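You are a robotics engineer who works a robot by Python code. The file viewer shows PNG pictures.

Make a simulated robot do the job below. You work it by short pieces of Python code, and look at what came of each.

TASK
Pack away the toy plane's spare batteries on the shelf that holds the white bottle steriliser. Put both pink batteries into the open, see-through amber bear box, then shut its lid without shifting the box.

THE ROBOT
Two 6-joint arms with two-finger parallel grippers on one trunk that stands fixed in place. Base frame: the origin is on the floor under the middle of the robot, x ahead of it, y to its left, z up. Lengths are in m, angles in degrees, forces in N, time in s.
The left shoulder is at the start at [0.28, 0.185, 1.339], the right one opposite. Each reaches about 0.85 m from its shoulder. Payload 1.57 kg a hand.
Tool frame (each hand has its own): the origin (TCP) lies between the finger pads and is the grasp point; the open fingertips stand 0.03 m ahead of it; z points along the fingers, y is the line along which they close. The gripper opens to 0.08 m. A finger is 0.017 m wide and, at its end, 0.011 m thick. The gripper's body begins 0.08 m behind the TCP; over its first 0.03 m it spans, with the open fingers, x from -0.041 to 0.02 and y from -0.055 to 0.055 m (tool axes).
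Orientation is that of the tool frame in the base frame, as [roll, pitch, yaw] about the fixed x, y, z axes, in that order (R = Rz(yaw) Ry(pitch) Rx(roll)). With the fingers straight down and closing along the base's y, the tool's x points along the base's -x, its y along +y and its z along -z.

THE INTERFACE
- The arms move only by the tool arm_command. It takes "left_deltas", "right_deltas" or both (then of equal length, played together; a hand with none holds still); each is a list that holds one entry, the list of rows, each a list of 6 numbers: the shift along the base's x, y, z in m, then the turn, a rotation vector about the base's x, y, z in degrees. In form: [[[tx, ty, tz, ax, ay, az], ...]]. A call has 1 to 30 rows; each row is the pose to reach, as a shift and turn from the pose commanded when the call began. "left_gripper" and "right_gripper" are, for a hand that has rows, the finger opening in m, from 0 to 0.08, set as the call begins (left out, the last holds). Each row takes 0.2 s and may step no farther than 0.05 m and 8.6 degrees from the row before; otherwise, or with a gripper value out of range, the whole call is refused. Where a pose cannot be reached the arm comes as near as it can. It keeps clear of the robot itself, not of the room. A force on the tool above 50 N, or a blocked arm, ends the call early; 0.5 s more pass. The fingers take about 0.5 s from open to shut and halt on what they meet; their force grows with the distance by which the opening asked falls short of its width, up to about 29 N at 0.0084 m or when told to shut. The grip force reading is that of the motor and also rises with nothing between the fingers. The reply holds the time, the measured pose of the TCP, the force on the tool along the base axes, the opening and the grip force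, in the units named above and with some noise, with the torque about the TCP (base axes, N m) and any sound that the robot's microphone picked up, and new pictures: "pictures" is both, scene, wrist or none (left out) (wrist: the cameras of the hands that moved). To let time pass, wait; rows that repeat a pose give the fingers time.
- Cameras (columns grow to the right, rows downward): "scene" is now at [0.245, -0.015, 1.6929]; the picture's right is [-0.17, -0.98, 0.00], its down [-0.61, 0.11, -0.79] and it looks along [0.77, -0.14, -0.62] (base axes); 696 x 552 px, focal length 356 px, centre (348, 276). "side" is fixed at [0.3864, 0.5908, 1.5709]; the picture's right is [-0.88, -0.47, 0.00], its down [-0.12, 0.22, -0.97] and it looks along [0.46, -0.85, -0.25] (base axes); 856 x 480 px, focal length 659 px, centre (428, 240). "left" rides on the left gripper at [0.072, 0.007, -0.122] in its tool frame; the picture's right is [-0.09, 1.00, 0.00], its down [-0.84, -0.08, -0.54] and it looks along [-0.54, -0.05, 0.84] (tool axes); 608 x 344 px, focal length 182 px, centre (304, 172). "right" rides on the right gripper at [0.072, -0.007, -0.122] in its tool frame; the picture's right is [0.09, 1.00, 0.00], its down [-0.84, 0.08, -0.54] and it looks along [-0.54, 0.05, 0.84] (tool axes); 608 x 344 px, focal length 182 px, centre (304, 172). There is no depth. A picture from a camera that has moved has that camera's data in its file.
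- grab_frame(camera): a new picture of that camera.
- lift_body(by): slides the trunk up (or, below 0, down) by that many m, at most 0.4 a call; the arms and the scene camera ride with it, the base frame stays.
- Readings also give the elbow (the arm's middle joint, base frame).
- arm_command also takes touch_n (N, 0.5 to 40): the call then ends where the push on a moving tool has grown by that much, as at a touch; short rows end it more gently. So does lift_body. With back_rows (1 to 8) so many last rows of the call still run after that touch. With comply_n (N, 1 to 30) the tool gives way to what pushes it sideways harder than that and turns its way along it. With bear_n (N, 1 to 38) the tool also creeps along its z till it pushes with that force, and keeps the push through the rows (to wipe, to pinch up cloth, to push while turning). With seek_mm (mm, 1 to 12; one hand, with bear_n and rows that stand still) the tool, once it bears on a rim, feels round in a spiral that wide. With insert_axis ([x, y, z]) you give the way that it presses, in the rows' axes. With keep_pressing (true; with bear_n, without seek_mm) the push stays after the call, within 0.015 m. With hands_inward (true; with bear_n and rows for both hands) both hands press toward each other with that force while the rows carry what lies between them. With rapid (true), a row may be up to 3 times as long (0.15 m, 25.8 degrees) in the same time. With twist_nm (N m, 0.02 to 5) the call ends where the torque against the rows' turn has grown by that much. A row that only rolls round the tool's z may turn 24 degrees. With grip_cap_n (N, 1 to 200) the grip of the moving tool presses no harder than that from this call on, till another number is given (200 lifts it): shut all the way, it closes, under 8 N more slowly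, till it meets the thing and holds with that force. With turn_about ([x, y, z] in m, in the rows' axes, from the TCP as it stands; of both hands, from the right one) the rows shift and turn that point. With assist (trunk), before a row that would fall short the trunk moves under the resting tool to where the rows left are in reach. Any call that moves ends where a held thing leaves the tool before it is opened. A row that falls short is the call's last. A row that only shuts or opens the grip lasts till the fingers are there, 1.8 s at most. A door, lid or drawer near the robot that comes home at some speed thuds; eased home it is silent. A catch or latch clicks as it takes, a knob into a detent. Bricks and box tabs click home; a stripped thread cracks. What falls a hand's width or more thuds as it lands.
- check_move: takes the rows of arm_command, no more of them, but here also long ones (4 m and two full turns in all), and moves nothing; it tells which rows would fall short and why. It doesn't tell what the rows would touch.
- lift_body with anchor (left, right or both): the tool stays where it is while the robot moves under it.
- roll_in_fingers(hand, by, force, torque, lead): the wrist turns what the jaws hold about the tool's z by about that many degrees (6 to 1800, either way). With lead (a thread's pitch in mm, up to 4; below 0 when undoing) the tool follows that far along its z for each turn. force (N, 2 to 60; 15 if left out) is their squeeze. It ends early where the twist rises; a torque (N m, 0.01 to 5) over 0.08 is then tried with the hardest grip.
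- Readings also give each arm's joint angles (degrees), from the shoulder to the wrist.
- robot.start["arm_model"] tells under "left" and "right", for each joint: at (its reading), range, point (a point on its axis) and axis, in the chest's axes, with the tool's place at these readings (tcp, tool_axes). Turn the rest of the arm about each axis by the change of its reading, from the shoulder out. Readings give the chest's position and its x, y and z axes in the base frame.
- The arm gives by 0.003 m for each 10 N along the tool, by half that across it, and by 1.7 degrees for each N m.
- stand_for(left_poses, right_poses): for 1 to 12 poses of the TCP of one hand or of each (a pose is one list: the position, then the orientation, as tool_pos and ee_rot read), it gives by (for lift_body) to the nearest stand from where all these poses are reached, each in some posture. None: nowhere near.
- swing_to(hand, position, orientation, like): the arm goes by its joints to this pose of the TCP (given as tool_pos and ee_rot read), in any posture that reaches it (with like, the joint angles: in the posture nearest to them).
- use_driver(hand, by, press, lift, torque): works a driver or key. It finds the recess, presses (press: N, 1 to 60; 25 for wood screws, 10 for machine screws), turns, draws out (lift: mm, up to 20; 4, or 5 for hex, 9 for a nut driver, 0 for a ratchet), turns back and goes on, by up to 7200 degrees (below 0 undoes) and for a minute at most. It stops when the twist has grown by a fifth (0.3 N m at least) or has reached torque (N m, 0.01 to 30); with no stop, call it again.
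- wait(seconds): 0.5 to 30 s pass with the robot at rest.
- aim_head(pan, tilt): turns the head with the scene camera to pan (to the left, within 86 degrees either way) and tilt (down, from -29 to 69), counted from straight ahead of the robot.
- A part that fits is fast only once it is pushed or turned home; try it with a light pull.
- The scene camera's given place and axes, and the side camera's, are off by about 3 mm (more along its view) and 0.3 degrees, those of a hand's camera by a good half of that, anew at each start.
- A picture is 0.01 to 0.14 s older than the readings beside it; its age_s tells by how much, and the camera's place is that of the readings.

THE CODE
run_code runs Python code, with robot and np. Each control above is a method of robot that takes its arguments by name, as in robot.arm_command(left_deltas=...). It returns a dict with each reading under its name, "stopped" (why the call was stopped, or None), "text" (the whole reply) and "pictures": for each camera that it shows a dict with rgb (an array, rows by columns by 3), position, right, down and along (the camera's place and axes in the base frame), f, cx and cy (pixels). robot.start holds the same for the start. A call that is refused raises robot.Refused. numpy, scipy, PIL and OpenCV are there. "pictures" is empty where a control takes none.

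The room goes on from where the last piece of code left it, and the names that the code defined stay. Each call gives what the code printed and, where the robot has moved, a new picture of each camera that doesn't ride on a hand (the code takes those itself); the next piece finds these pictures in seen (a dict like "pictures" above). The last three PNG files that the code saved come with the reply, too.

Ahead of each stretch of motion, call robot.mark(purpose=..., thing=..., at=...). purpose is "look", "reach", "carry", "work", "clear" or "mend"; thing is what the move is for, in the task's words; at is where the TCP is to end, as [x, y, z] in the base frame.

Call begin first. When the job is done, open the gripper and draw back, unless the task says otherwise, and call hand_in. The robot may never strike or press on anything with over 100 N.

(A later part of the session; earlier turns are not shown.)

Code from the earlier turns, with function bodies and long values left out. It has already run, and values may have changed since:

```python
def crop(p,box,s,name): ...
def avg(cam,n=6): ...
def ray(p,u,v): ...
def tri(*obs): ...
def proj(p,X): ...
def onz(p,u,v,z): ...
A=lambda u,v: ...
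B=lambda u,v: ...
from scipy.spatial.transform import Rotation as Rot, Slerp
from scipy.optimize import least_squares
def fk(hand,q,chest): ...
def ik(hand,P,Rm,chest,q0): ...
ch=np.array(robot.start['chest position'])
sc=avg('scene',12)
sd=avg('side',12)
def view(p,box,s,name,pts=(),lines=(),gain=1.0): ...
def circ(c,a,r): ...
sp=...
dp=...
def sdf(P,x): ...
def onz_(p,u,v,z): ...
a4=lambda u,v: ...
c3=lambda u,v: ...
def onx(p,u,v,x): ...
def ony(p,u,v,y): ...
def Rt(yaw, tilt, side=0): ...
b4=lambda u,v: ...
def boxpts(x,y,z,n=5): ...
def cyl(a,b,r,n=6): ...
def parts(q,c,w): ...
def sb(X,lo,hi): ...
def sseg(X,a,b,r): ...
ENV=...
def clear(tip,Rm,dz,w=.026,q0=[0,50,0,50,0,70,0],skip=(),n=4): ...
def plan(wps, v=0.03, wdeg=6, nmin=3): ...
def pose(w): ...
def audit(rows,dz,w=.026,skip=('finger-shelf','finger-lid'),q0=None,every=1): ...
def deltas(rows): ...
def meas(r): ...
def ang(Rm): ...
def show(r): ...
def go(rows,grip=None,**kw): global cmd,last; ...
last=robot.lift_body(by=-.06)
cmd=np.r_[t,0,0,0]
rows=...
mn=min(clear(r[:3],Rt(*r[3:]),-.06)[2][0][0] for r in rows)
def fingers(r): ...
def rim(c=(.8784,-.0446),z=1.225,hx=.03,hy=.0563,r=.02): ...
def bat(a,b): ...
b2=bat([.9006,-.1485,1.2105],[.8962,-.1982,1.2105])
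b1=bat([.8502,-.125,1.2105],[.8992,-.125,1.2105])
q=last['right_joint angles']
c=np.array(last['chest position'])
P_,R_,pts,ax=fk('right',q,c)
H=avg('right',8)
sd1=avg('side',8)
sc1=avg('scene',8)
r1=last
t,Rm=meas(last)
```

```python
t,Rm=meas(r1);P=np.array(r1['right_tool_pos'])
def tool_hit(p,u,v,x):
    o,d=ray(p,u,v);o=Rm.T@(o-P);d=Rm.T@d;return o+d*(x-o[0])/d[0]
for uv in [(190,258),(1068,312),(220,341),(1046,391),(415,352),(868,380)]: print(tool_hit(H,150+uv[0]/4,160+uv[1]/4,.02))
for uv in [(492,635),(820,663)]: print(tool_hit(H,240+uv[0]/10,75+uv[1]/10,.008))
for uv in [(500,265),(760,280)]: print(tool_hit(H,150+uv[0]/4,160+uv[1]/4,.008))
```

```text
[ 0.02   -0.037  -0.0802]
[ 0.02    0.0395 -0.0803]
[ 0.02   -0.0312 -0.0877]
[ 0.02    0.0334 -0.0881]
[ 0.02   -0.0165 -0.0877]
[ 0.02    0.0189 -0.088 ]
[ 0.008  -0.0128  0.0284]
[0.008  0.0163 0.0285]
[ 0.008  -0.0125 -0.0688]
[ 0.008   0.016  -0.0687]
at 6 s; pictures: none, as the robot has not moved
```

```python
def cS(p): p=dict(p);p['cx']=348-2.6;p['cy']=276+.9;return p
def cD(p): p=dict(p);p['cx']=428+.3;p['cy']=240-.2;return p
def cH(p,r): p=dict(p);p['position']=p['position']+meas(r)[1]@[.0006,-.0012,0];p['cx']=304.6;return p
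S0,D0,H1=cS(sc),cD(sd),cH(H,r1)
A=lambda u,v:(S0,260+u/6,200+v/6);B=lambda u,v:(D0,280+u/6,240+v/6);h=lambda u,v:(H1,240+u/10,75+v/10)
print('bag',tri(h(858,130),A(735,448),B(745,498)),tri(h(858,130),B(745,498)))
print('ster',tri((H1,459/2,176/2),A(672,305),B(443,430)),tri((H1,459/2,176/2),B(443,430)))
print('b2 R',tri(h(314,167),A(700,360),B(580,449)),tri(h(314,167),B(580,449)))
print('b2 L',tri(h(350,642),A(576,368),B(464,503)),tri(h(350,642),B(464,503)))
print('b1',tri(A(537,458),B(585,580)),tri(A(515,378),B(418,542)))
print('ear',tri(A(357,184),B(203,262)),'div',tri(A(131,521),B(198,880)))
obs=[(S0,275+u/11,220+v/11) for u,v in sp]+[(D0,300+u/10,270+v/10) for u,v in dp]+[(H1,220+u/7,70+v/7) for u,v in [(470,796),(560,806),(620,824),(660,860),(682,920),(684,1000),(682,1100)]]
r=least_squares(lambda x:[sdf(onz_(*o,x[6]),x)*1000 for o in obs],[.88,-.045,0,.03,.057,.02,1.225],x_scale=.01);print(r.x.round(4),r.fun.round(1))
for z in [1.207,1.209]: print(onz(*h(314,167),z),onz(*h(350,642),z),onz(*h(230,168),z),onz(*h(400,170),z),'b1',onz(*h(500,842),z),onz(*h(790,873),z))
```

```text
bag (array([ 0.8577, -0.2083,  1.1997]), [0.0005, 0.001, 0.0008]) (array([ 0.8579, -0.2085,  1.2005]), [0.0001, 0.0001])
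ster (array([ 0.9457, -0.2044,  1.2045]), [0.0006, 0.0008, 0.0005]) (array([ 0.9456, -0.2041,  1.2041]), [0.0003, 0.0003])
b2 R (array([ 0.9043, -0.2051,  1.2067]), [0.0007, 0.0009, 0.0005]) (array([ 0.9043, -0.2044,  1.2066]), [0.0003, 0.0003])
b2 L (array([ 0.9065, -0.1571,  1.2075]), [0.001, 0.0003, 0.0008]) (array([ 0.9065, -0.1573,  1.2075]), [0.0009, 0.0009])
b1 (array([ 0.8556, -0.1318,  1.2068]), [0.0008, 0.0008]) (array([ 0.9036, -0.1322,  1.2076]), [0.0002, 0.0002])
ear (array([ 0.9195, -0.0763,  1.2913]), [0.0003, 0.0003]) div (array([0.853 , 0.0177, 1.199 ]), [0.0001, 0.0001])
[ 0.8855 -0.0513  0.0015  0.0304  0.0576  0.022   1.2206] [ 0.9 -1.1 -0.3 -0.5  0.6 -0.2 -0.1 -1.1 -1.2 -0.5 -0.4 -1.1  0.1  1.1  0.3 -0.6  1.1  0.2 -0.5 -0.1  0.  -0.2  0.8 -1.4 -1.8  1.5  0.5  1.   1.1 -0.1 -0.8  0.7  2. ]
[ 0.9044 -0.2044  1.207 ] [ 0.9058 -0.1575  1.207 ] [ 0.9121 -0.2038  1.207 ] [ 0.8966 -0.2046  1.207 ] b1 [ 0.8909 -0.1342  1.207 ] [ 0.8586 -0.1347  1.207 ]
[ 0.9037 -0.205   1.209 ] [ 0.905  -0.1587  1.209 ] [ 0.9113 -0.2045  1.209 ] [ 0.896  -0.2052  1.209 ] b1 [ 0.8903 -0.1357  1.209 ] [ 0.8585 -0.1362  1.209 ]
at 6 s; pictures: none, as the robot has not moved
```

```python
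ENV.update({'shelf':lambda X:sb(X,[.852,-.5,1.181],[1.2,.3,1.200]),'ceil':lambda X:sb(X,[.852,-.5,1.528],[1.2,.3,1.55]),'div':lambda X:sb(X,[.852,.017,1.2],[1.2,.036,1.53]),
 'ster':lambda X:sb(X,[.945,-.205,1.2],[1.2,-.015,1.52]),'stick':lambda X:sseg(X,[.632,-.105,1.559],[.865,.043,1.559],.012),'lid':lambda X:sb(X,[.913,-.109,1.221],[.926,.006,1.30])})
cmd=np.r_[meas(last)[0],85,8,-10]
rows=plan([cmd,[.896,-.176,1.2235,87.5,7,-7],[.9042,-.1797,1.216,88,6.5,-6],[.9055,-.1795,1.2038,88,6.5,-6]],v=.007)
audit(rows,-.0615,every=2)
robot.mark(purpose='reach',thing='far pink battery',at=list(map(float,pose(rows[-1])[0])))
go(rows,touch_n=4)
H=cH(avg('right',4),last);sd1=cD(avg('side',4))
view(H,(240,75,370,185),8,'a.png',gain=1.4)
view(sd1,(305,270,415,375),9,'b.png',gain=1.5)
```

```text
[ 0.873 -0.164  1.225 85.276  7.928 -9.721] [  1.  45.   0.  55.   8.  70. -89.] 0.0 [(19, 'cam-curt'), (19, 'wrist-ceil'), (46, 'fore-ceil')]
[ 0.884 -0.17   1.225 86.443  7.548 -8.45 ] [  2.  49.   0.  46.   7.  76. -90.] 0.0 [(14, 'wrist-ceil'), (15, 'cam-curt'), (34, 'fore-ceil')]
[ 0.894 -0.175  1.224 87.375  7.085 -7.205] [  2.  56.   0.  33.   7.  84. -90.] 0.0 [(14, 'wrist-ceil'), (22, 'cam-curt'), (23, 'body-ster')]
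[ 0.904 -0.18   1.217 87.987  6.515 -6.028] [  2.  66.   0.  13.   7.  94. -90.] 0.21 [(13, 'body-ster'), (18, 'finger-ster'), (20, 'flange-ster')]
[ 0.905 -0.18   1.206 88.     6.5   -6.   ] [  2.  67.   0.  13.   7.  94. -90.] 0.11 [(11, 'body-ster'), (16, 'finger-ster'), (17, 'flange-ster')]
[ 0.906 -0.18   1.204 88.     6.5   -6.   ] [  2.  67.   0.  13.   7.  93. -90.] 0.06 [(10, 'body-ster'), (16, 'finger-ster'), (16, 'flange-ster')]
stop None | tip [ 0.9015 -0.1783  1.224 ] ang [87.7  6.6 -6.4] F [0.2, 0.2, 0.0] w 0.0269 0.0 q [2.1, 66.4, 0.0, 11.3, 6.7, 95.7, -89.1] chest [0.2808, -0.0003, 1.279] []
at 8 s; pictures: scene, side, a.png, b.png
```

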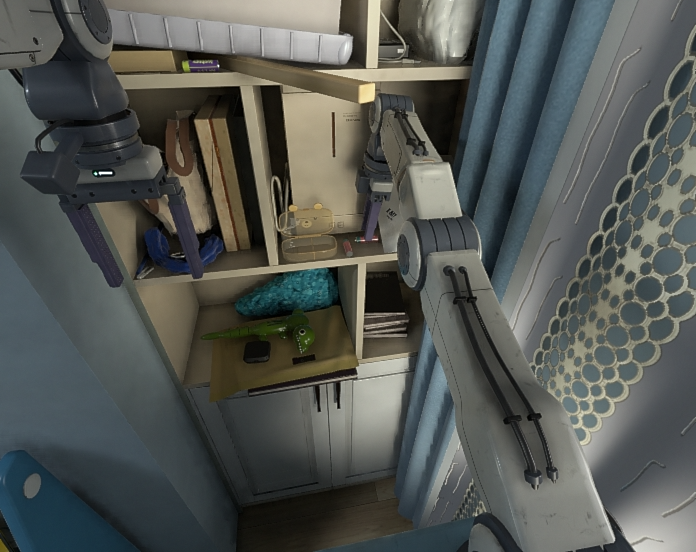

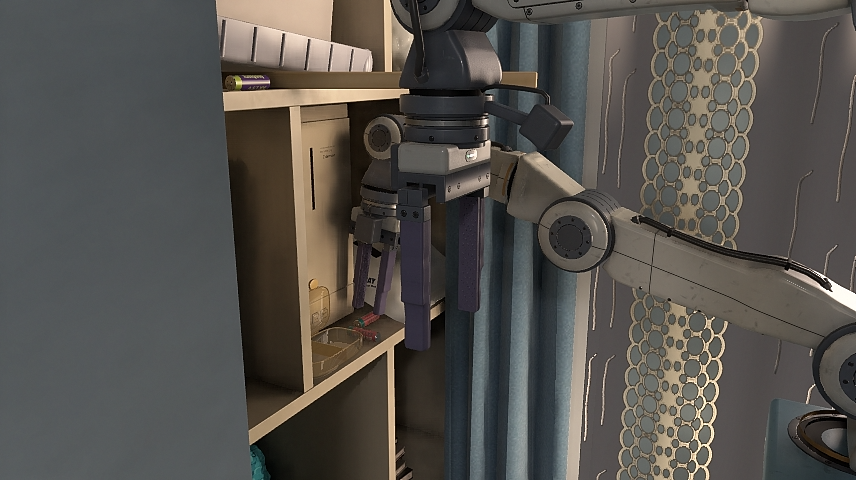

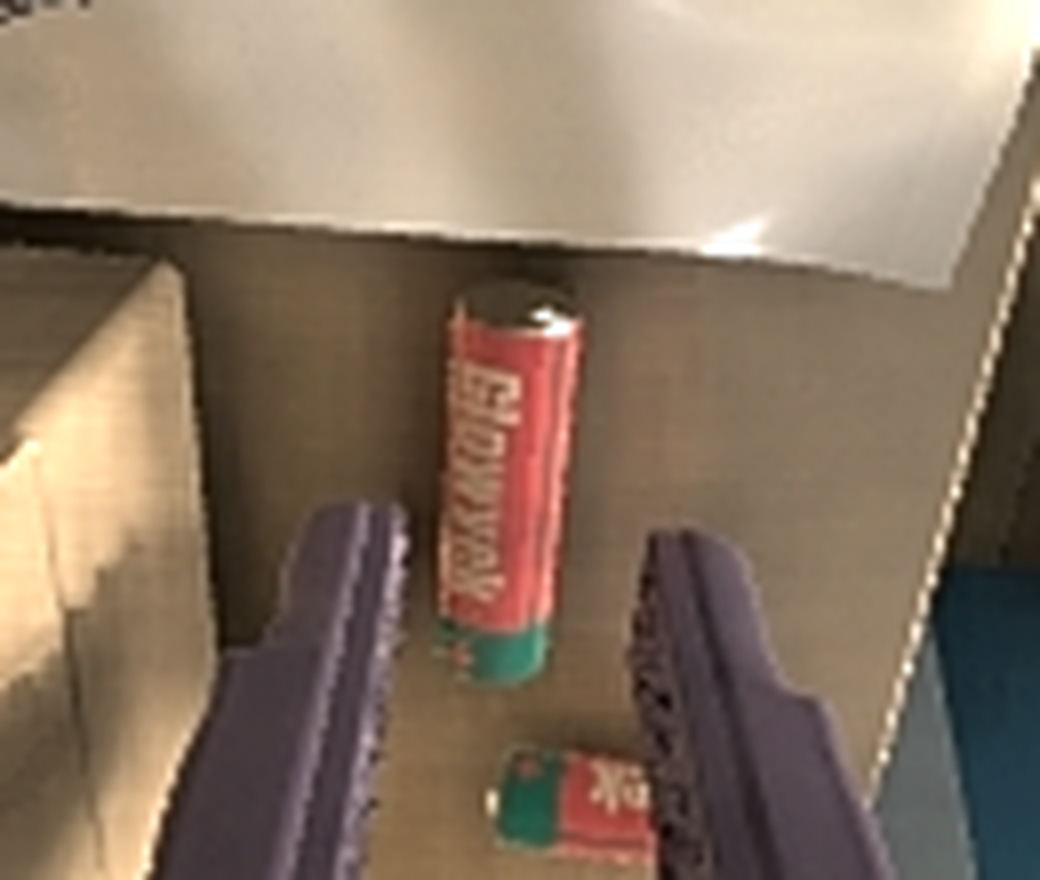

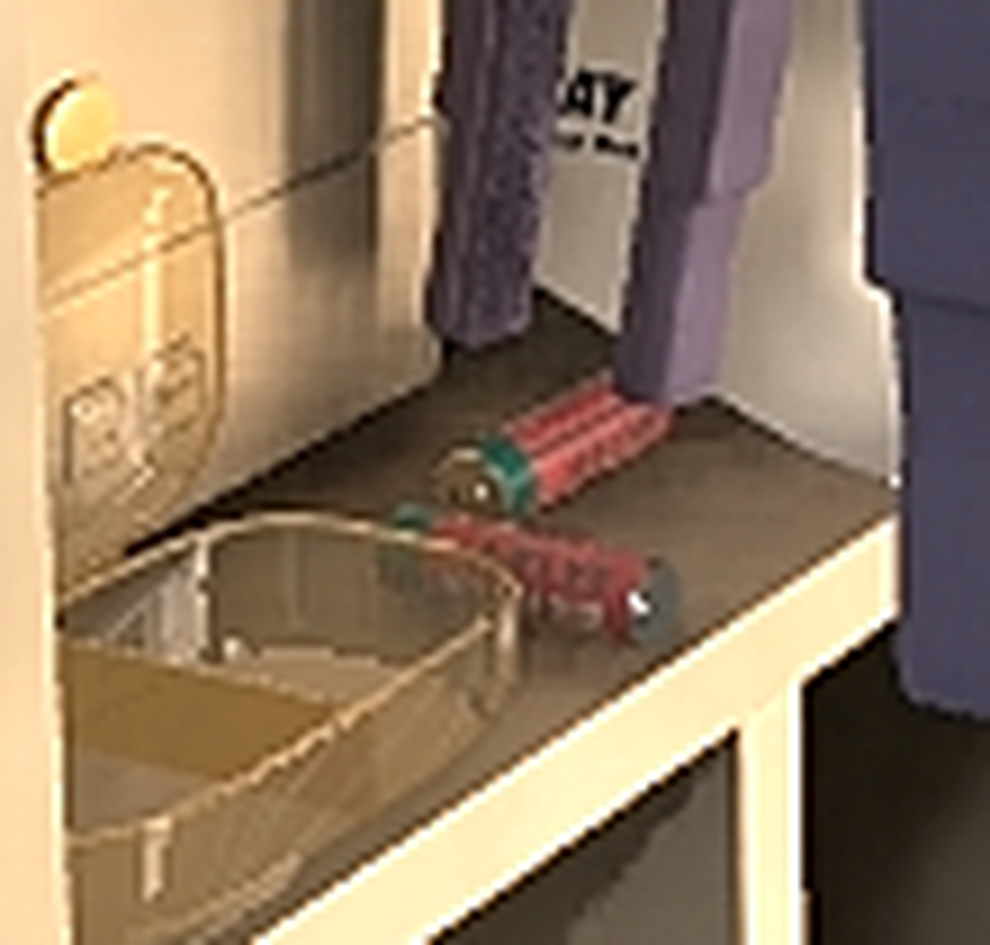

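```python
print(last['text']);r2=last;H2=H
h2=lambda u,v:(H2,240+u/8,75+v/8)
print(onz(*h2(520,309),1.2072),onz(*h2(492,655),1.2072),onz(*h2(490,803),1.2072),onz(*h2(950,290),1.2005))
print(tri(h2(520,309),h(314,167)),tri(h2(950,290),h(858,130)))
for dz in [-.025,-.035,-.045]:
    print(dz)
    for n,tip,Rm in [('now',[.9015,-.178,1.224],Rt(88,6.5,-6.4)),('pick',[.9055,-.1795,1.204],Rt(88,6.5,-6.5)),('up',[.9,-.17,1.226],Rt(88,10,-8)),('mid',[.888,-.10,1.24],Rt(89,25,-6)),('over',[.8855,-.026,1.235],Rt(90,22,-4)),('over',[.8855,-.026,1.235],Rt(90,22,-6)),('place',[.8855,-.026,1.206],Rt(90,8,-5))]:
        q,e,o=clear(tip,Rm,dz,skip=['finger-shelf','finger-lid']);print('  ',n,q.round(0),round(e,2),o)
```

```text
clock: 8.0
left_tool_pos: [0.6096, 0.1463, 1.4]
left_ee_rot: [180.0, 0.0, -180.0]
left_force: [-0.1, -0.4, -0.2]
left_torque: [-0.01, -0.01, 0.03]
left_width: 0.0801
left_finger_force: 0.0
left_joint angles: [-6.6, 0.7, 0.0, 92.9, 0.0, 86.4, 6.6]
left_elbow: [0.3191, 0.177, 1.6092]
right_tool_pos: [0.8981, -0.1816, 1.2536]
right_ee_rot: [-173.6, 6.6, -91.6]
right_force: [0.2, 0.2, 0.0]
right_torque: [0.0, 0.0, -0.03]
right_width: 0.0269
right_finger_force: 0.0
right_joint angles: [2.1, 66.4, 0.0, 11.3, 6.7, 95.7, -89.1]
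right_elbow: [0.5943, -0.1961, 1.3788]
right hand out of reach, approached as far as the arm can: row 7 (row 7: the arm is stretched; short by 0.004 m and 0.0 degrees)
right joints allow a turn about the tool's z of: [260.0, -80.0]
trunk travel left (down, up): [-0.874, 0.116]
chest position: [0.2808, -0.0003, 1.279]
chest axes: [[1.0, 0.0, 0.0], [0.0, 1.0, 0.0], [0.0, 0.0, 1.0]]
head pan, tilt: [-10.0, 38.2]
[ 0.9068 -0.2049  1.2072] [ 0.908  -0.1577  1.2072] [ 0.9073 -0.1319  1.2072] [ 0.8593 -0.2092  1.2005]
(array([ 0.9076, -0.2017,  1.1986]), [0.0002, 0.0002]) (array([ 0.8584, -0.2072,  1.1953]), [0.0002, 0.0002])
-0.025
   now [  2.  59.   0.  33.   7.  81. -91.] 0.0 [(11, 'fore-ceil'), (13, 'wrist-ceil'), (14, 'body-ster'), (19, 'finger-ster')]
   pick [  2.  61.   0.  34.   7.  79. -91.] 0.0 [(11, 'body-ster'), (15, 'finger-ster'), (17, 'flange-ster'), (27, 'fore-ceil')]
   up [  3.  56.   0.  40.  10.  76. -93.] 0.0 [(12, 'wrist-ceil'), (15, 'fore-ceil'), (20, 'body-ster'), (21, 'finger-ster')]
   mid [  2.  55.   0.  43.  26.  78. -97.] 0.0 [(11, 'wrist-ceil'), (18, 'fore-ceil'), (27, 'body-ster'), (32, 'flange-ster')]
   over [ -6.  59.   0.  34.  22.  81. -87.] 0.0 [(11, 'wrist-ceil'), (16, 'fore-ceil'), (25, 'body-ster'), (29, 'flange-ster')]
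   over [ -6.  56.   0.  41.  22.  76. -89.] 0.0 [(12, 'wrist-ceil'), (18, 'fore-stick'), (19, 'fore-ceil'), (29, 'body-ster')]
   place [-12.  61.   0.  34.   7.  79. -79.] 0.0 [(15, 'body-lid'), (18, 'body-div'), (24, 'flange-div'), (28, 'body-ster')]
-0.035
   now [  2.  60.   0.  30.   7.  84. -91.] 0.0 [(13, 'fore-ceil'), (13, 'wrist-ceil'), (14, 'body-ster'), (19, 'finger-ster')]
   pick [  2.  61.   0.  32.   7.  81. -91.] 0.0 [(11, 'body-ster'), (15, 'finger-ster'), (17, 'flange-ster'), (28, 'fore-ceil')]
   up [  3.  56.   0.  38.  10.  78. -93.] 0.0 [(12, 'wrist-ceil'), (17, 'fore-ceil'), (20, 'body-ster'), (21, 'finger-ster')]
   mid [  2.  55.   0.  41.  26.  80. -96.] 0.0 [(11, 'wrist-ceil'), (20, 'fore-ceil'), (27, 'body-ster'), (32, 'flange-ster')]
   over [ -6.  60.   0.  32.  22.  83. -86.] 0.0 [(11, 'wrist-ceil'), (18, 'fore-ceil'), (25, 'body-ster'), (29, 'flange-ster')]
   over [ -6.  56.   0.  39.  22.  77. -88.] 0.0 [(12, 'wrist-ceil'), (21, 'fore-ceil'), (26, 'fore-stick'), (29, 'body-ster')]
   place [-12.  61.   0.  31.   7.  81. -79.] 0.0 [(15, 'body-lid'), (18, 'body-div'), (24, 'flange-div'), (28, 'body-ster')]
-0.045
   now [  2.  61.   0.  26.   7.  87. -90.] 0.0 [(13, 'wrist-ceil'), (14, 'body-ster'), (16, 'fore-ceil'), (19, 'finger-ster')]
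   pick [  2.  62.   0.  29.   7.  83. -91.] 0.0 [(11, 'body-ster'), (15, 'finger-ster'), (17, 'flange-ster'), (30, 'fore-ceil')]
   up [  3.  56.   0.  36.  10.  80. -92.] 0.0 [(12, 'wrist-ceil'), (19, 'fore-ceil'), (20, 'body-ster'), (21, 'finger-ster')]
   mid [  2.  55.   0.  38.  25.  82. -95.] 0.0 [(11, 'wrist-ceil'), (21, 'fore-ceil'), (27, 'body-ster'), (32, 'flange-ster')]
   over [ -6.  60.   0.  28.  22.  86. -85.] 0.0 [(11, 'wrist-ceil'), (20, 'fore-ceil'), (25, 'body-ster'), (29, 'flange-ster')]
   over [ -6.  56.   0.  37.  22.  79. -87.] 0.0 [(12, 'wrist-ceil'), (23, 'fore-ceil'), (29, 'body-ster'), (33, 'body-lid')]
   place [-12.  62.   0.  28.   7.  84. -79.] 0.0 [(15, 'body-lid'), (18, 'body-div'), (24, 'flange-div'), (28, 'body-ster')]
at 8 s; pictures: none, as the robot has not moved
```

```python
robot.mark(purpose='reach',thing='far pink battery',at=[.903,-.183,1.2335])
last=robot.lift_body(by=.025,anchor='right');show(last);print(last['text'][-500:])
H=cH(avg('right',4),last);sd1=cD(avg('side',4))
b2=bat([.9068,-.157,1.2072],[.9055,-.2047,1.2072]);b1=bat([.856,-.1325,1.2072],[.9045,-.1325,1.2072])
view(H,(240,75,370,185),8,'a.png',gain=1.4,lines=fingers(last)+b2+b1)
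view(sd1,(305,270,415,375),9,'b.png',gain=1.5,lines=fingers(last)+b2+b1)
```

```text
stop None | tip [ 0.9032 -0.1778  1.2218] ang [87.7  6.6 -6.3] F [-0.3, 0.5, 0.8] w 0.0269 0.1 q [2.1, 72.5, 0.0, 1.1, 6.8, 99.9, -88.6] chest [0.2802, 0.0016, 1.2938] []
1, 1.2514]
right_ee_rot: [-173.7, 6.6, -91.6]
right_force: [-0.3, 0.5, 0.8]
right_torque: [-0.03, -0.01, -0.03]
right_width: 0.0269
right_finger_force: 0.1
right_joint angles: [2.1, 72.5, 0.0, 1.1, 6.8, 99.9, -88.6]
right_elbow: [0.6052, -0.1975, 1.3574]
right hand out of reach, approached as far as the arm can: row 1
trunk travel left (down, up): [-0.889, 0.101]
chest position: [0.2802, 0.0016, 1.2938]
chest axes: [[1.0, 0.0, 0.0], [0.0, 1.0, 0.0], [0.0, 0.0, 1.0]]
head pan, tilt: [-10.0, 38.2]
at 9 s; pictures: scene, side, a.png, b.png
```

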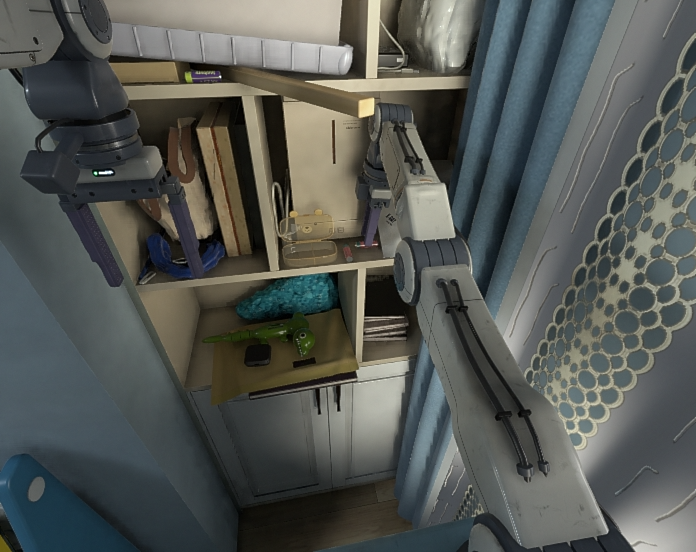

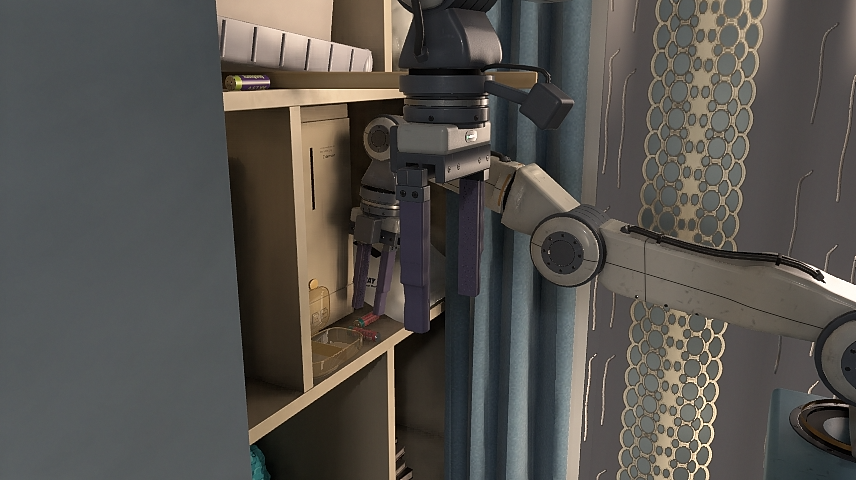

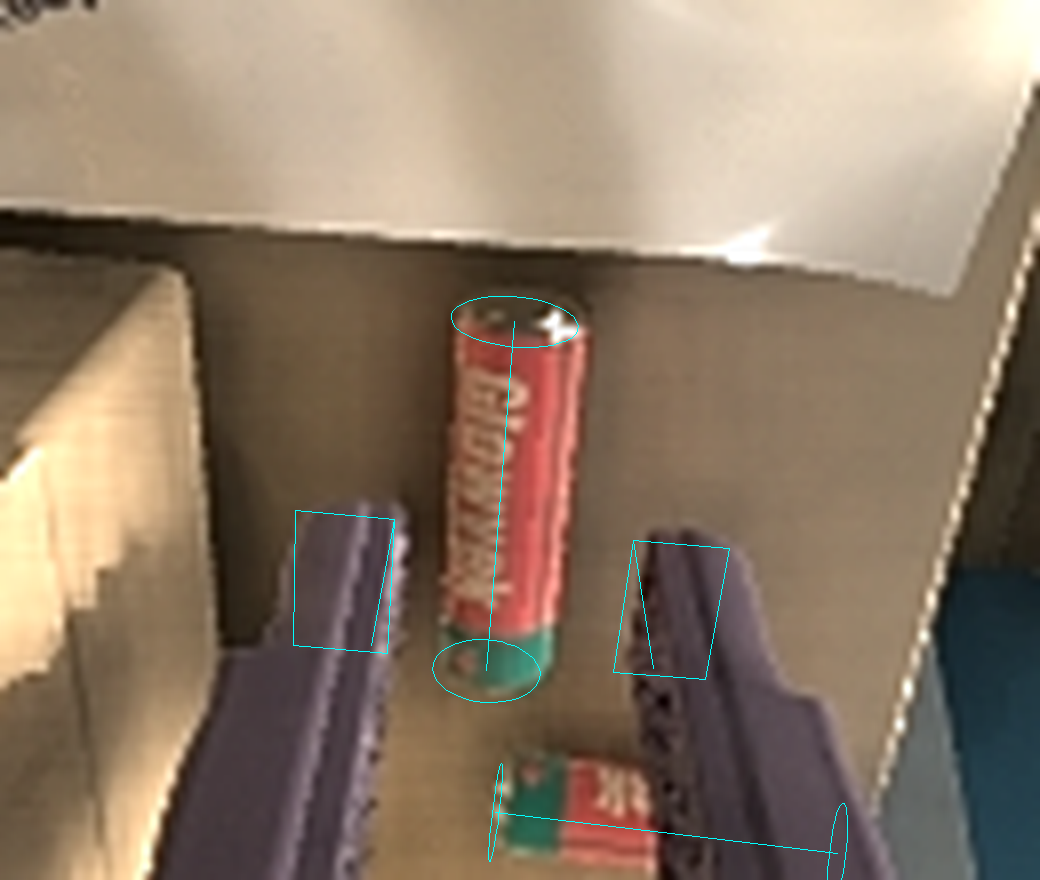

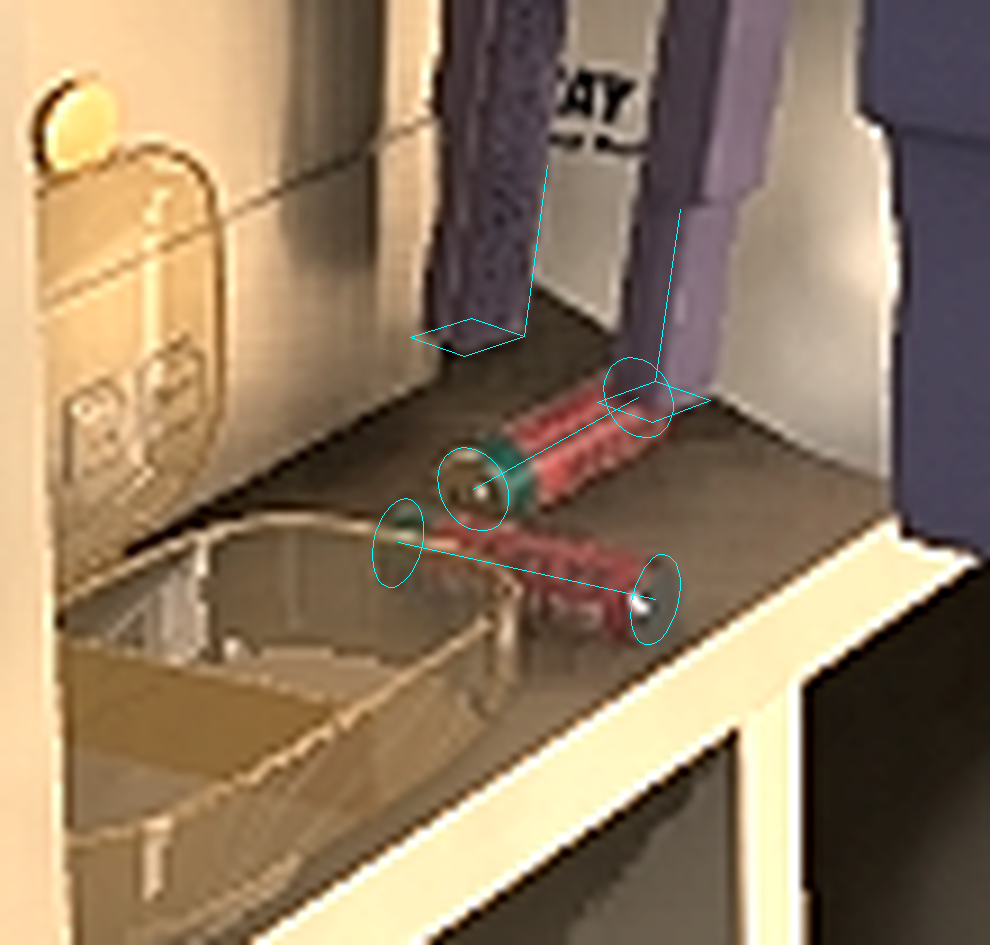

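```python
cmd=np.r_[meas(last)[0],87.7,6.6,-6.3]
rows=plan([cmd,[.9042,-.1795,1.216,88,6.5,-6.4],[.9056,-.1795,1.2038,88,6.5,-6.5]],v=.006)
print(rows)
print(robot.check_move(right_deltas=[deltas(rows)]))
c=np.array(last['chest position'])
for tip in [cmd,[.9042,-.1795,1.218,88,6.5,-6.5]]:
    P,Rm=pose(np.array(tip));q,e=ik('right',P,Rm,c,[2,58,0,33,7,81,-90]);print(q,e)
q0=np.array(last['right_joint angles'])
for s in np.linspace(0,1,6):
    P_,R_,_,_=fk('right',q0+(q-q0)*s,c);print(P_+.03*R_[:,2])
```

```text
[[ 0.9039 -0.1792  1.2182 87.9412  6.5196 -6.3688]
 [ 0.9046 -0.1795  1.213  88.      6.5    -6.4337]
 [ 0.9052 -0.1795  1.2077 88.      6.5    -6.4812]
 [ 0.9056 -0.1795  1.2038 88.      6.5    -6.5   ]]
{'stopped': None, 'text': 'every row is in reach', 'every row is in reach': '', 'pictures': {}}
[  2.171   61.8212   0.      24.19     6.588   87.6921 -90.1318] 4.193271164178695e-14
[  2.3059  61.5233   0.      25.5633   6.5438  86.474  -90.7045] 3.010100866001837e-11
[ 0.9026 -0.1765  1.2236]
[ 0.9051 -0.177   1.2232]
[ 0.9065 -0.1776  1.2224]
[ 0.9068 -0.1782  1.2212]
[ 0.9061 -0.1788  1.2198]
[ 0.9042 -0.1795  1.218 ]
at 9 s; pictures: scene, side
```

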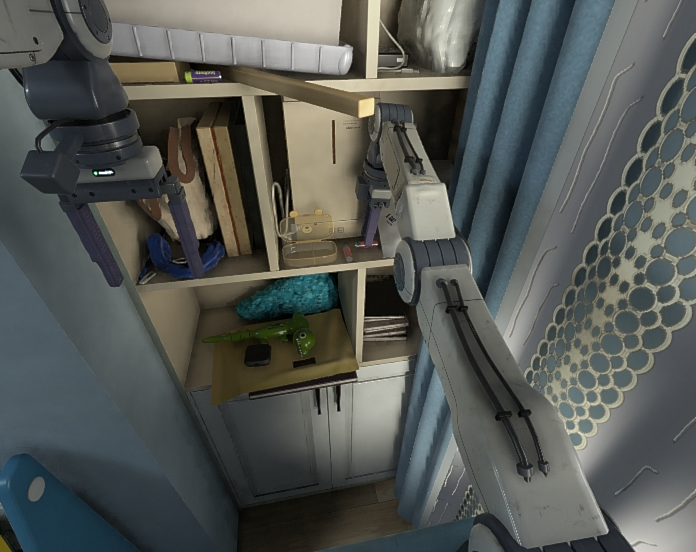

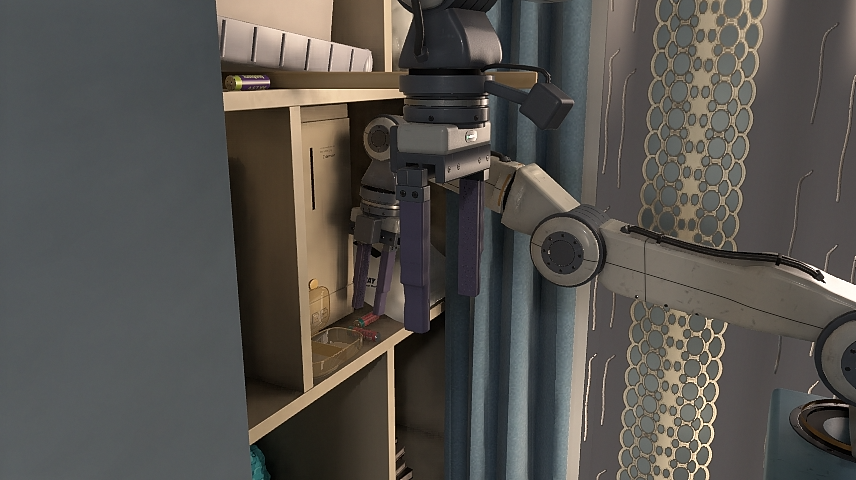

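```python
for d in [.005,.01,.03,.08]:
    print(d,robot.check_move(right_deltas=[[[-d*k/4,0,0,0,0,0] for k in range(1,5)]])['text'])
rows2=plan([rows[-1],[.9,-.17,1.226,88,10,-8],[.888,-.10,1.24,89,25,-7],[.8855,-.026,1.235,90,22,-6],[.8855,-.026,1.206,90,8,-6]],v=.015)
print(len(rows2),robot.check_move(right_deltas=[deltas(np.vstack([rows,rows2]))])['text'])
```

```text
0.005 right hand would fall short: row 4 (row 4: joint 3 at its end (1 is at the shoulder); short by 0.004 m and 0.0 degrees; another posture of the arm reaches the last pose; with assist the robot looks for a place from which the rows are in reach)
0.01 right hand would fall short: row 2, 3, 4 (row 2: joint 3 at its end (1 is at the shoulder); short by 0.004 m and 0.0 degrees; another posture of the arm reaches the last pose; with assist the robot looks for a place from which the rows are in reach)
0.03 right hand would fall short: row 1, 2, 3, 4 (row 1: joint 3 at its end (1 is at the shoulder); short by 0.007 m and 0.0 degrees; another posture of the arm reaches the last pose; with assist the robot looks for a place from which the rows are in reach)
0.08 right hand would fall short: row 1, 2, 3, 4 (row 1: joint 3 at its end (1 is at the shoulder); short by 0.02 m and 0.0 degrees; another posture of the arm reaches the last pose; with assist the robot looks for a place from which the rows are in reach)
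18 right hand would fall short: row 5, 6, 7, 8, 9, 10, 11, 12, 13, 14, 15, 16, 17, 18, 19, 20, 21, 22 (row 5: joint 3 at its end (1 is at the shoulder); short by 0.005 m and 1.0 degrees; another posture of the arm reaches the last pose; with assist the robot looks for a place from which the rows are in reach)
at 9 s; pictures: scene, side
```

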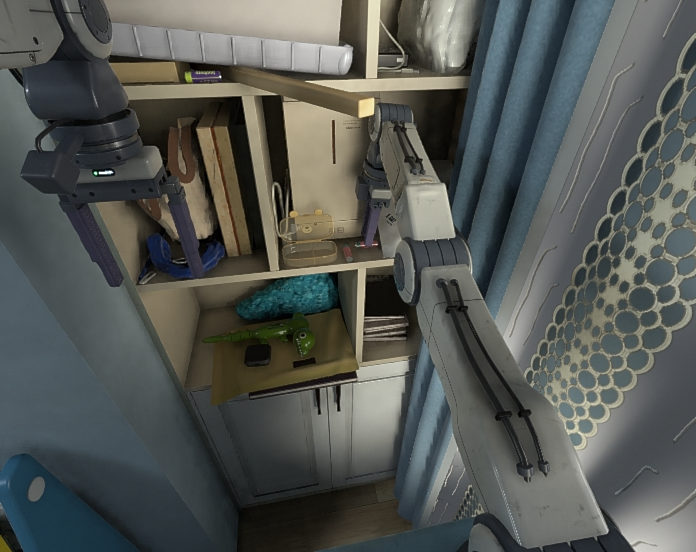

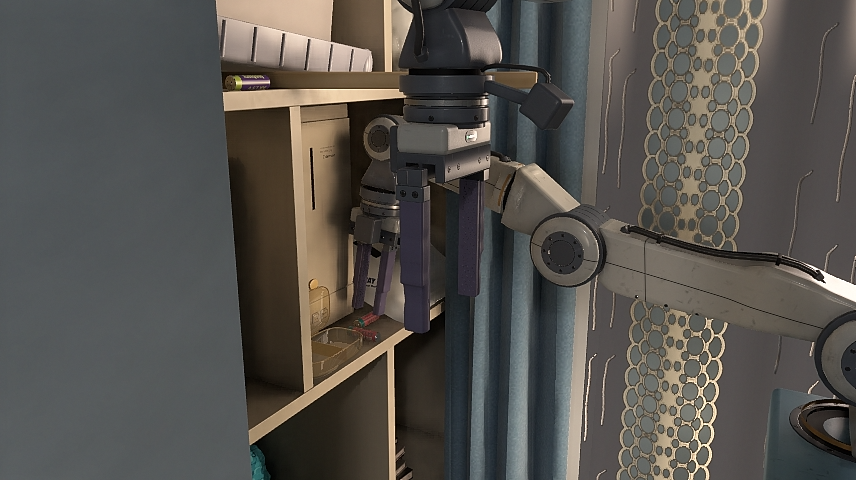

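```python
w=np.array([.9035,-.1795,1.2215,88,6.5,-7.5]);P,Rm=pose(w)
q,e=ik('right',P,Rm,c,[2,58,0,33,7,81,-90]);print(q,e)
robot.mark(purpose='mend',thing='elbow posture for the far pink battery',at=list(map(float,P)))
last=robot.swing_to(hand='right',position=list(map(float,P)),orientation=list(map(float,Rot.from_matrix(Rm).as_euler('xyz',degrees=True))),like=list(map(float,q)))
show(last);print(last['text'][-450:])
H=cH(avg('right',4),last);sd1=cD(avg('side',4))
view(H,(240,75,370,185),8,'a.png',gain=1.4,lines=fingers(last)+b2+b1)
view(sd1,(305,270,415,375),9,'b.png',gain=1.5,lines=fingers(last)+b2+b1)
```

```text
[  2.3108  58.4951   0.      31.1617   6.5875  82.9279 -91.1195] 2.7635272528378645e-14
stop None | tip [ 0.9036 -0.1797  1.2214] ang [88.1  6.7 -7.2] F [0.1, 0.4, 0.2] w 0.0269 0.0 q [2.2, 59.0, 0.0, 30.2, 6.7, 83.7, -91.0] chest [0.2802, -0.0008, 1.2937] []
os: [0.8998, -0.183, 1.251]
right_ee_rot: [-172.8, 6.6, -91.1]
right_force: [0.1, 0.4, 0.2]
right_torque: [0.03, 0.01, 0.02]
right_width: 0.0269
right_finger_force: 0.0
right_joint angles: [2.2, 59.0, 0.0, 30.2, 6.7, 83.7, -91.0]
right_elbow: [0.5803, -0.1962, 1.4317]
trunk travel left (down, up): [-0.889, 0.101]
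chest position: [0.2802, -0.0008, 1.2937]
chest axes: [[1.0, 0.0, 0.0], [0.0, 1.0, 0.0], [0.0, 0.0, 1.0]]
head pan, tilt: [-10.0, 38.2]
at 11 s; pictures: scene, side, a.png, b.png
```

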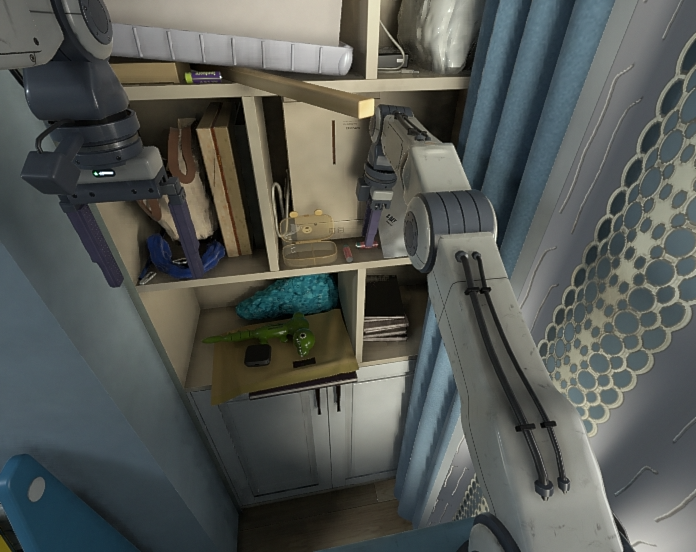

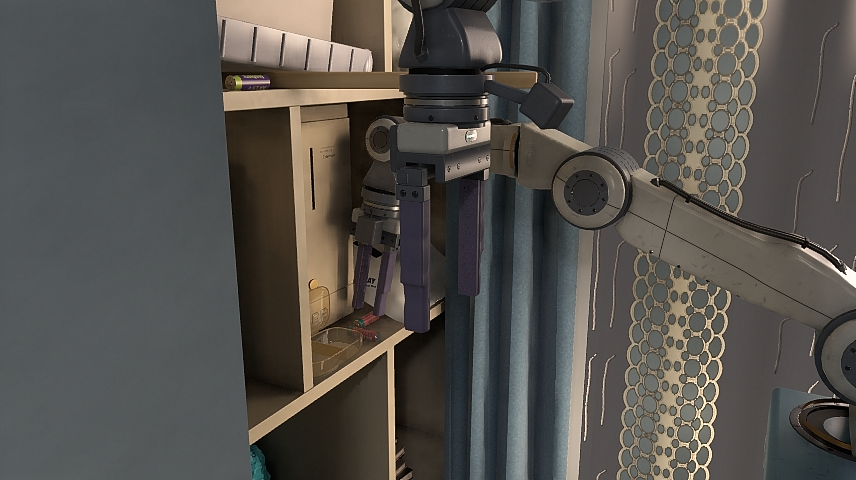

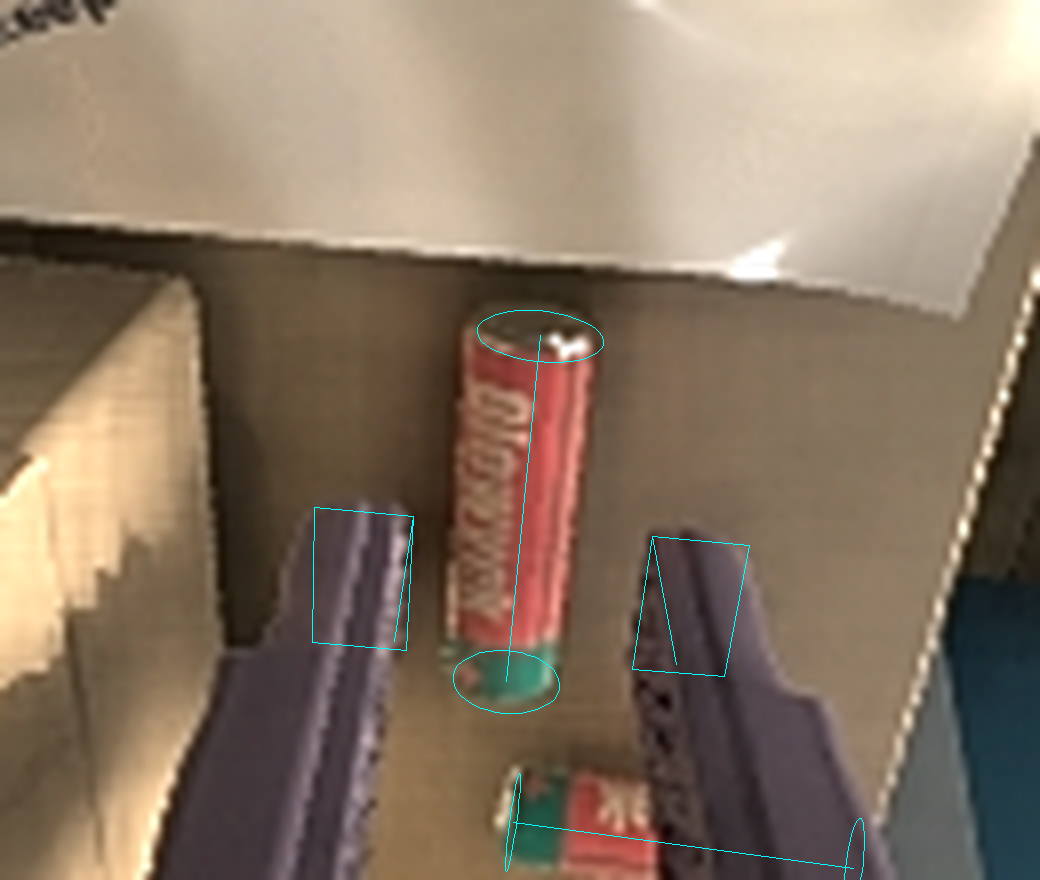

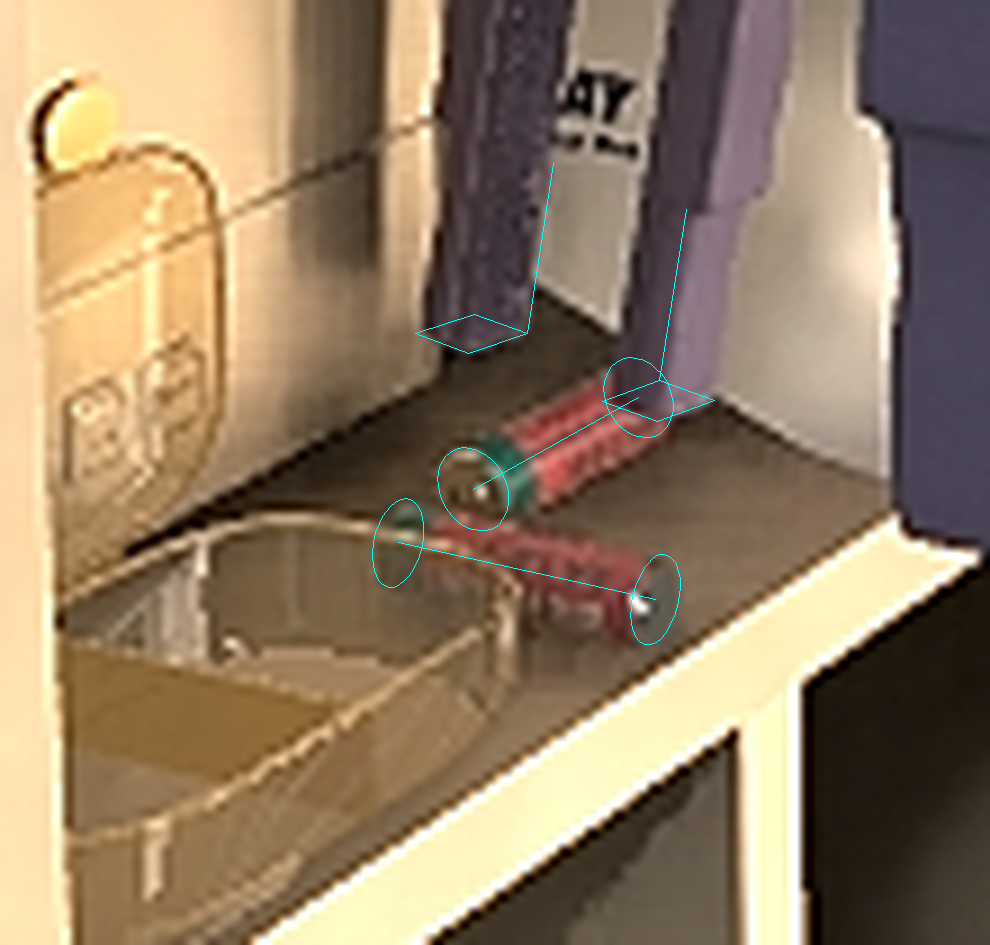

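```python
cmd=w.copy();DZ=last['chest position'][2]-ch[2]
rows=plan([cmd,[.9058,-.1795,1.2036,88,6.5,-7.0]],v=.006)
audit(rows,DZ);print(robot.check_move(right_deltas=[deltas(rows)])['text'])
robot.mark(purpose='reach',thing='far pink battery',at=list(map(float,pose(rows[-1])[0])))
go(rows,touch_n=4)
def look(box=(240,75,370,185),sbox=(305,270,415,385),lines=(),n=4):
    global H,sd1
    H=cH(avg('right',n),last);sd1=cD(avg('side',n))
    view(H,box,1040/(box[2]-box[0]),'a.png',gain=1.3,lines=lines);view(sd1,sbox,990/(sbox[2]-sbox[0]),'b.png',gain=1.5,lines=lines)
look()
```

```text
[ 0.904 -0.18   1.218 88.     6.5   -7.396] [  2.  59.   0.  30.   7.  83. -91.] 0.0 [(14, 'body-ster'), (17, 'finger-ster'), (20, 'fore-ceil')]
[ 0.905 -0.18   1.213 88.     6.5   -7.25 ] [  2.  60.   0.  30.   7.  83. -91.] 0.0 [(13, 'body-ster'), (16, 'finger-ster'), (20, 'flange-ster')]
[ 0.905 -0.18   1.207 88.     6.5   -7.104] [  2.  60.   0.  31.   7.  82. -91.] 0.0 [(12, 'body-ster'), (16, 'finger-ster'), (19, 'flange-ster')]
[ 0.906 -0.18   1.204 88.     6.5   -7.   ] [  2.  60.   0.  31.   7.  82. -91.] 0.0 [(11, 'body-ster'), (15, 'finger-ster'), (18, 'flange-ster')]
every row is in reach
stop None | tip [ 0.906  -0.1767  1.203 ] ang [88.1  6.7 -7.3] F [1.0, 0.9, 0.0] w 0.0265 0.1 q [2.1, 59.1, 0.0, 33.3, 6.8, 80.4, -91.3] chest [0.2802, -0.0008, 1.2937] []
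at 12 s; pictures: scene, side, a.png, b.png
```

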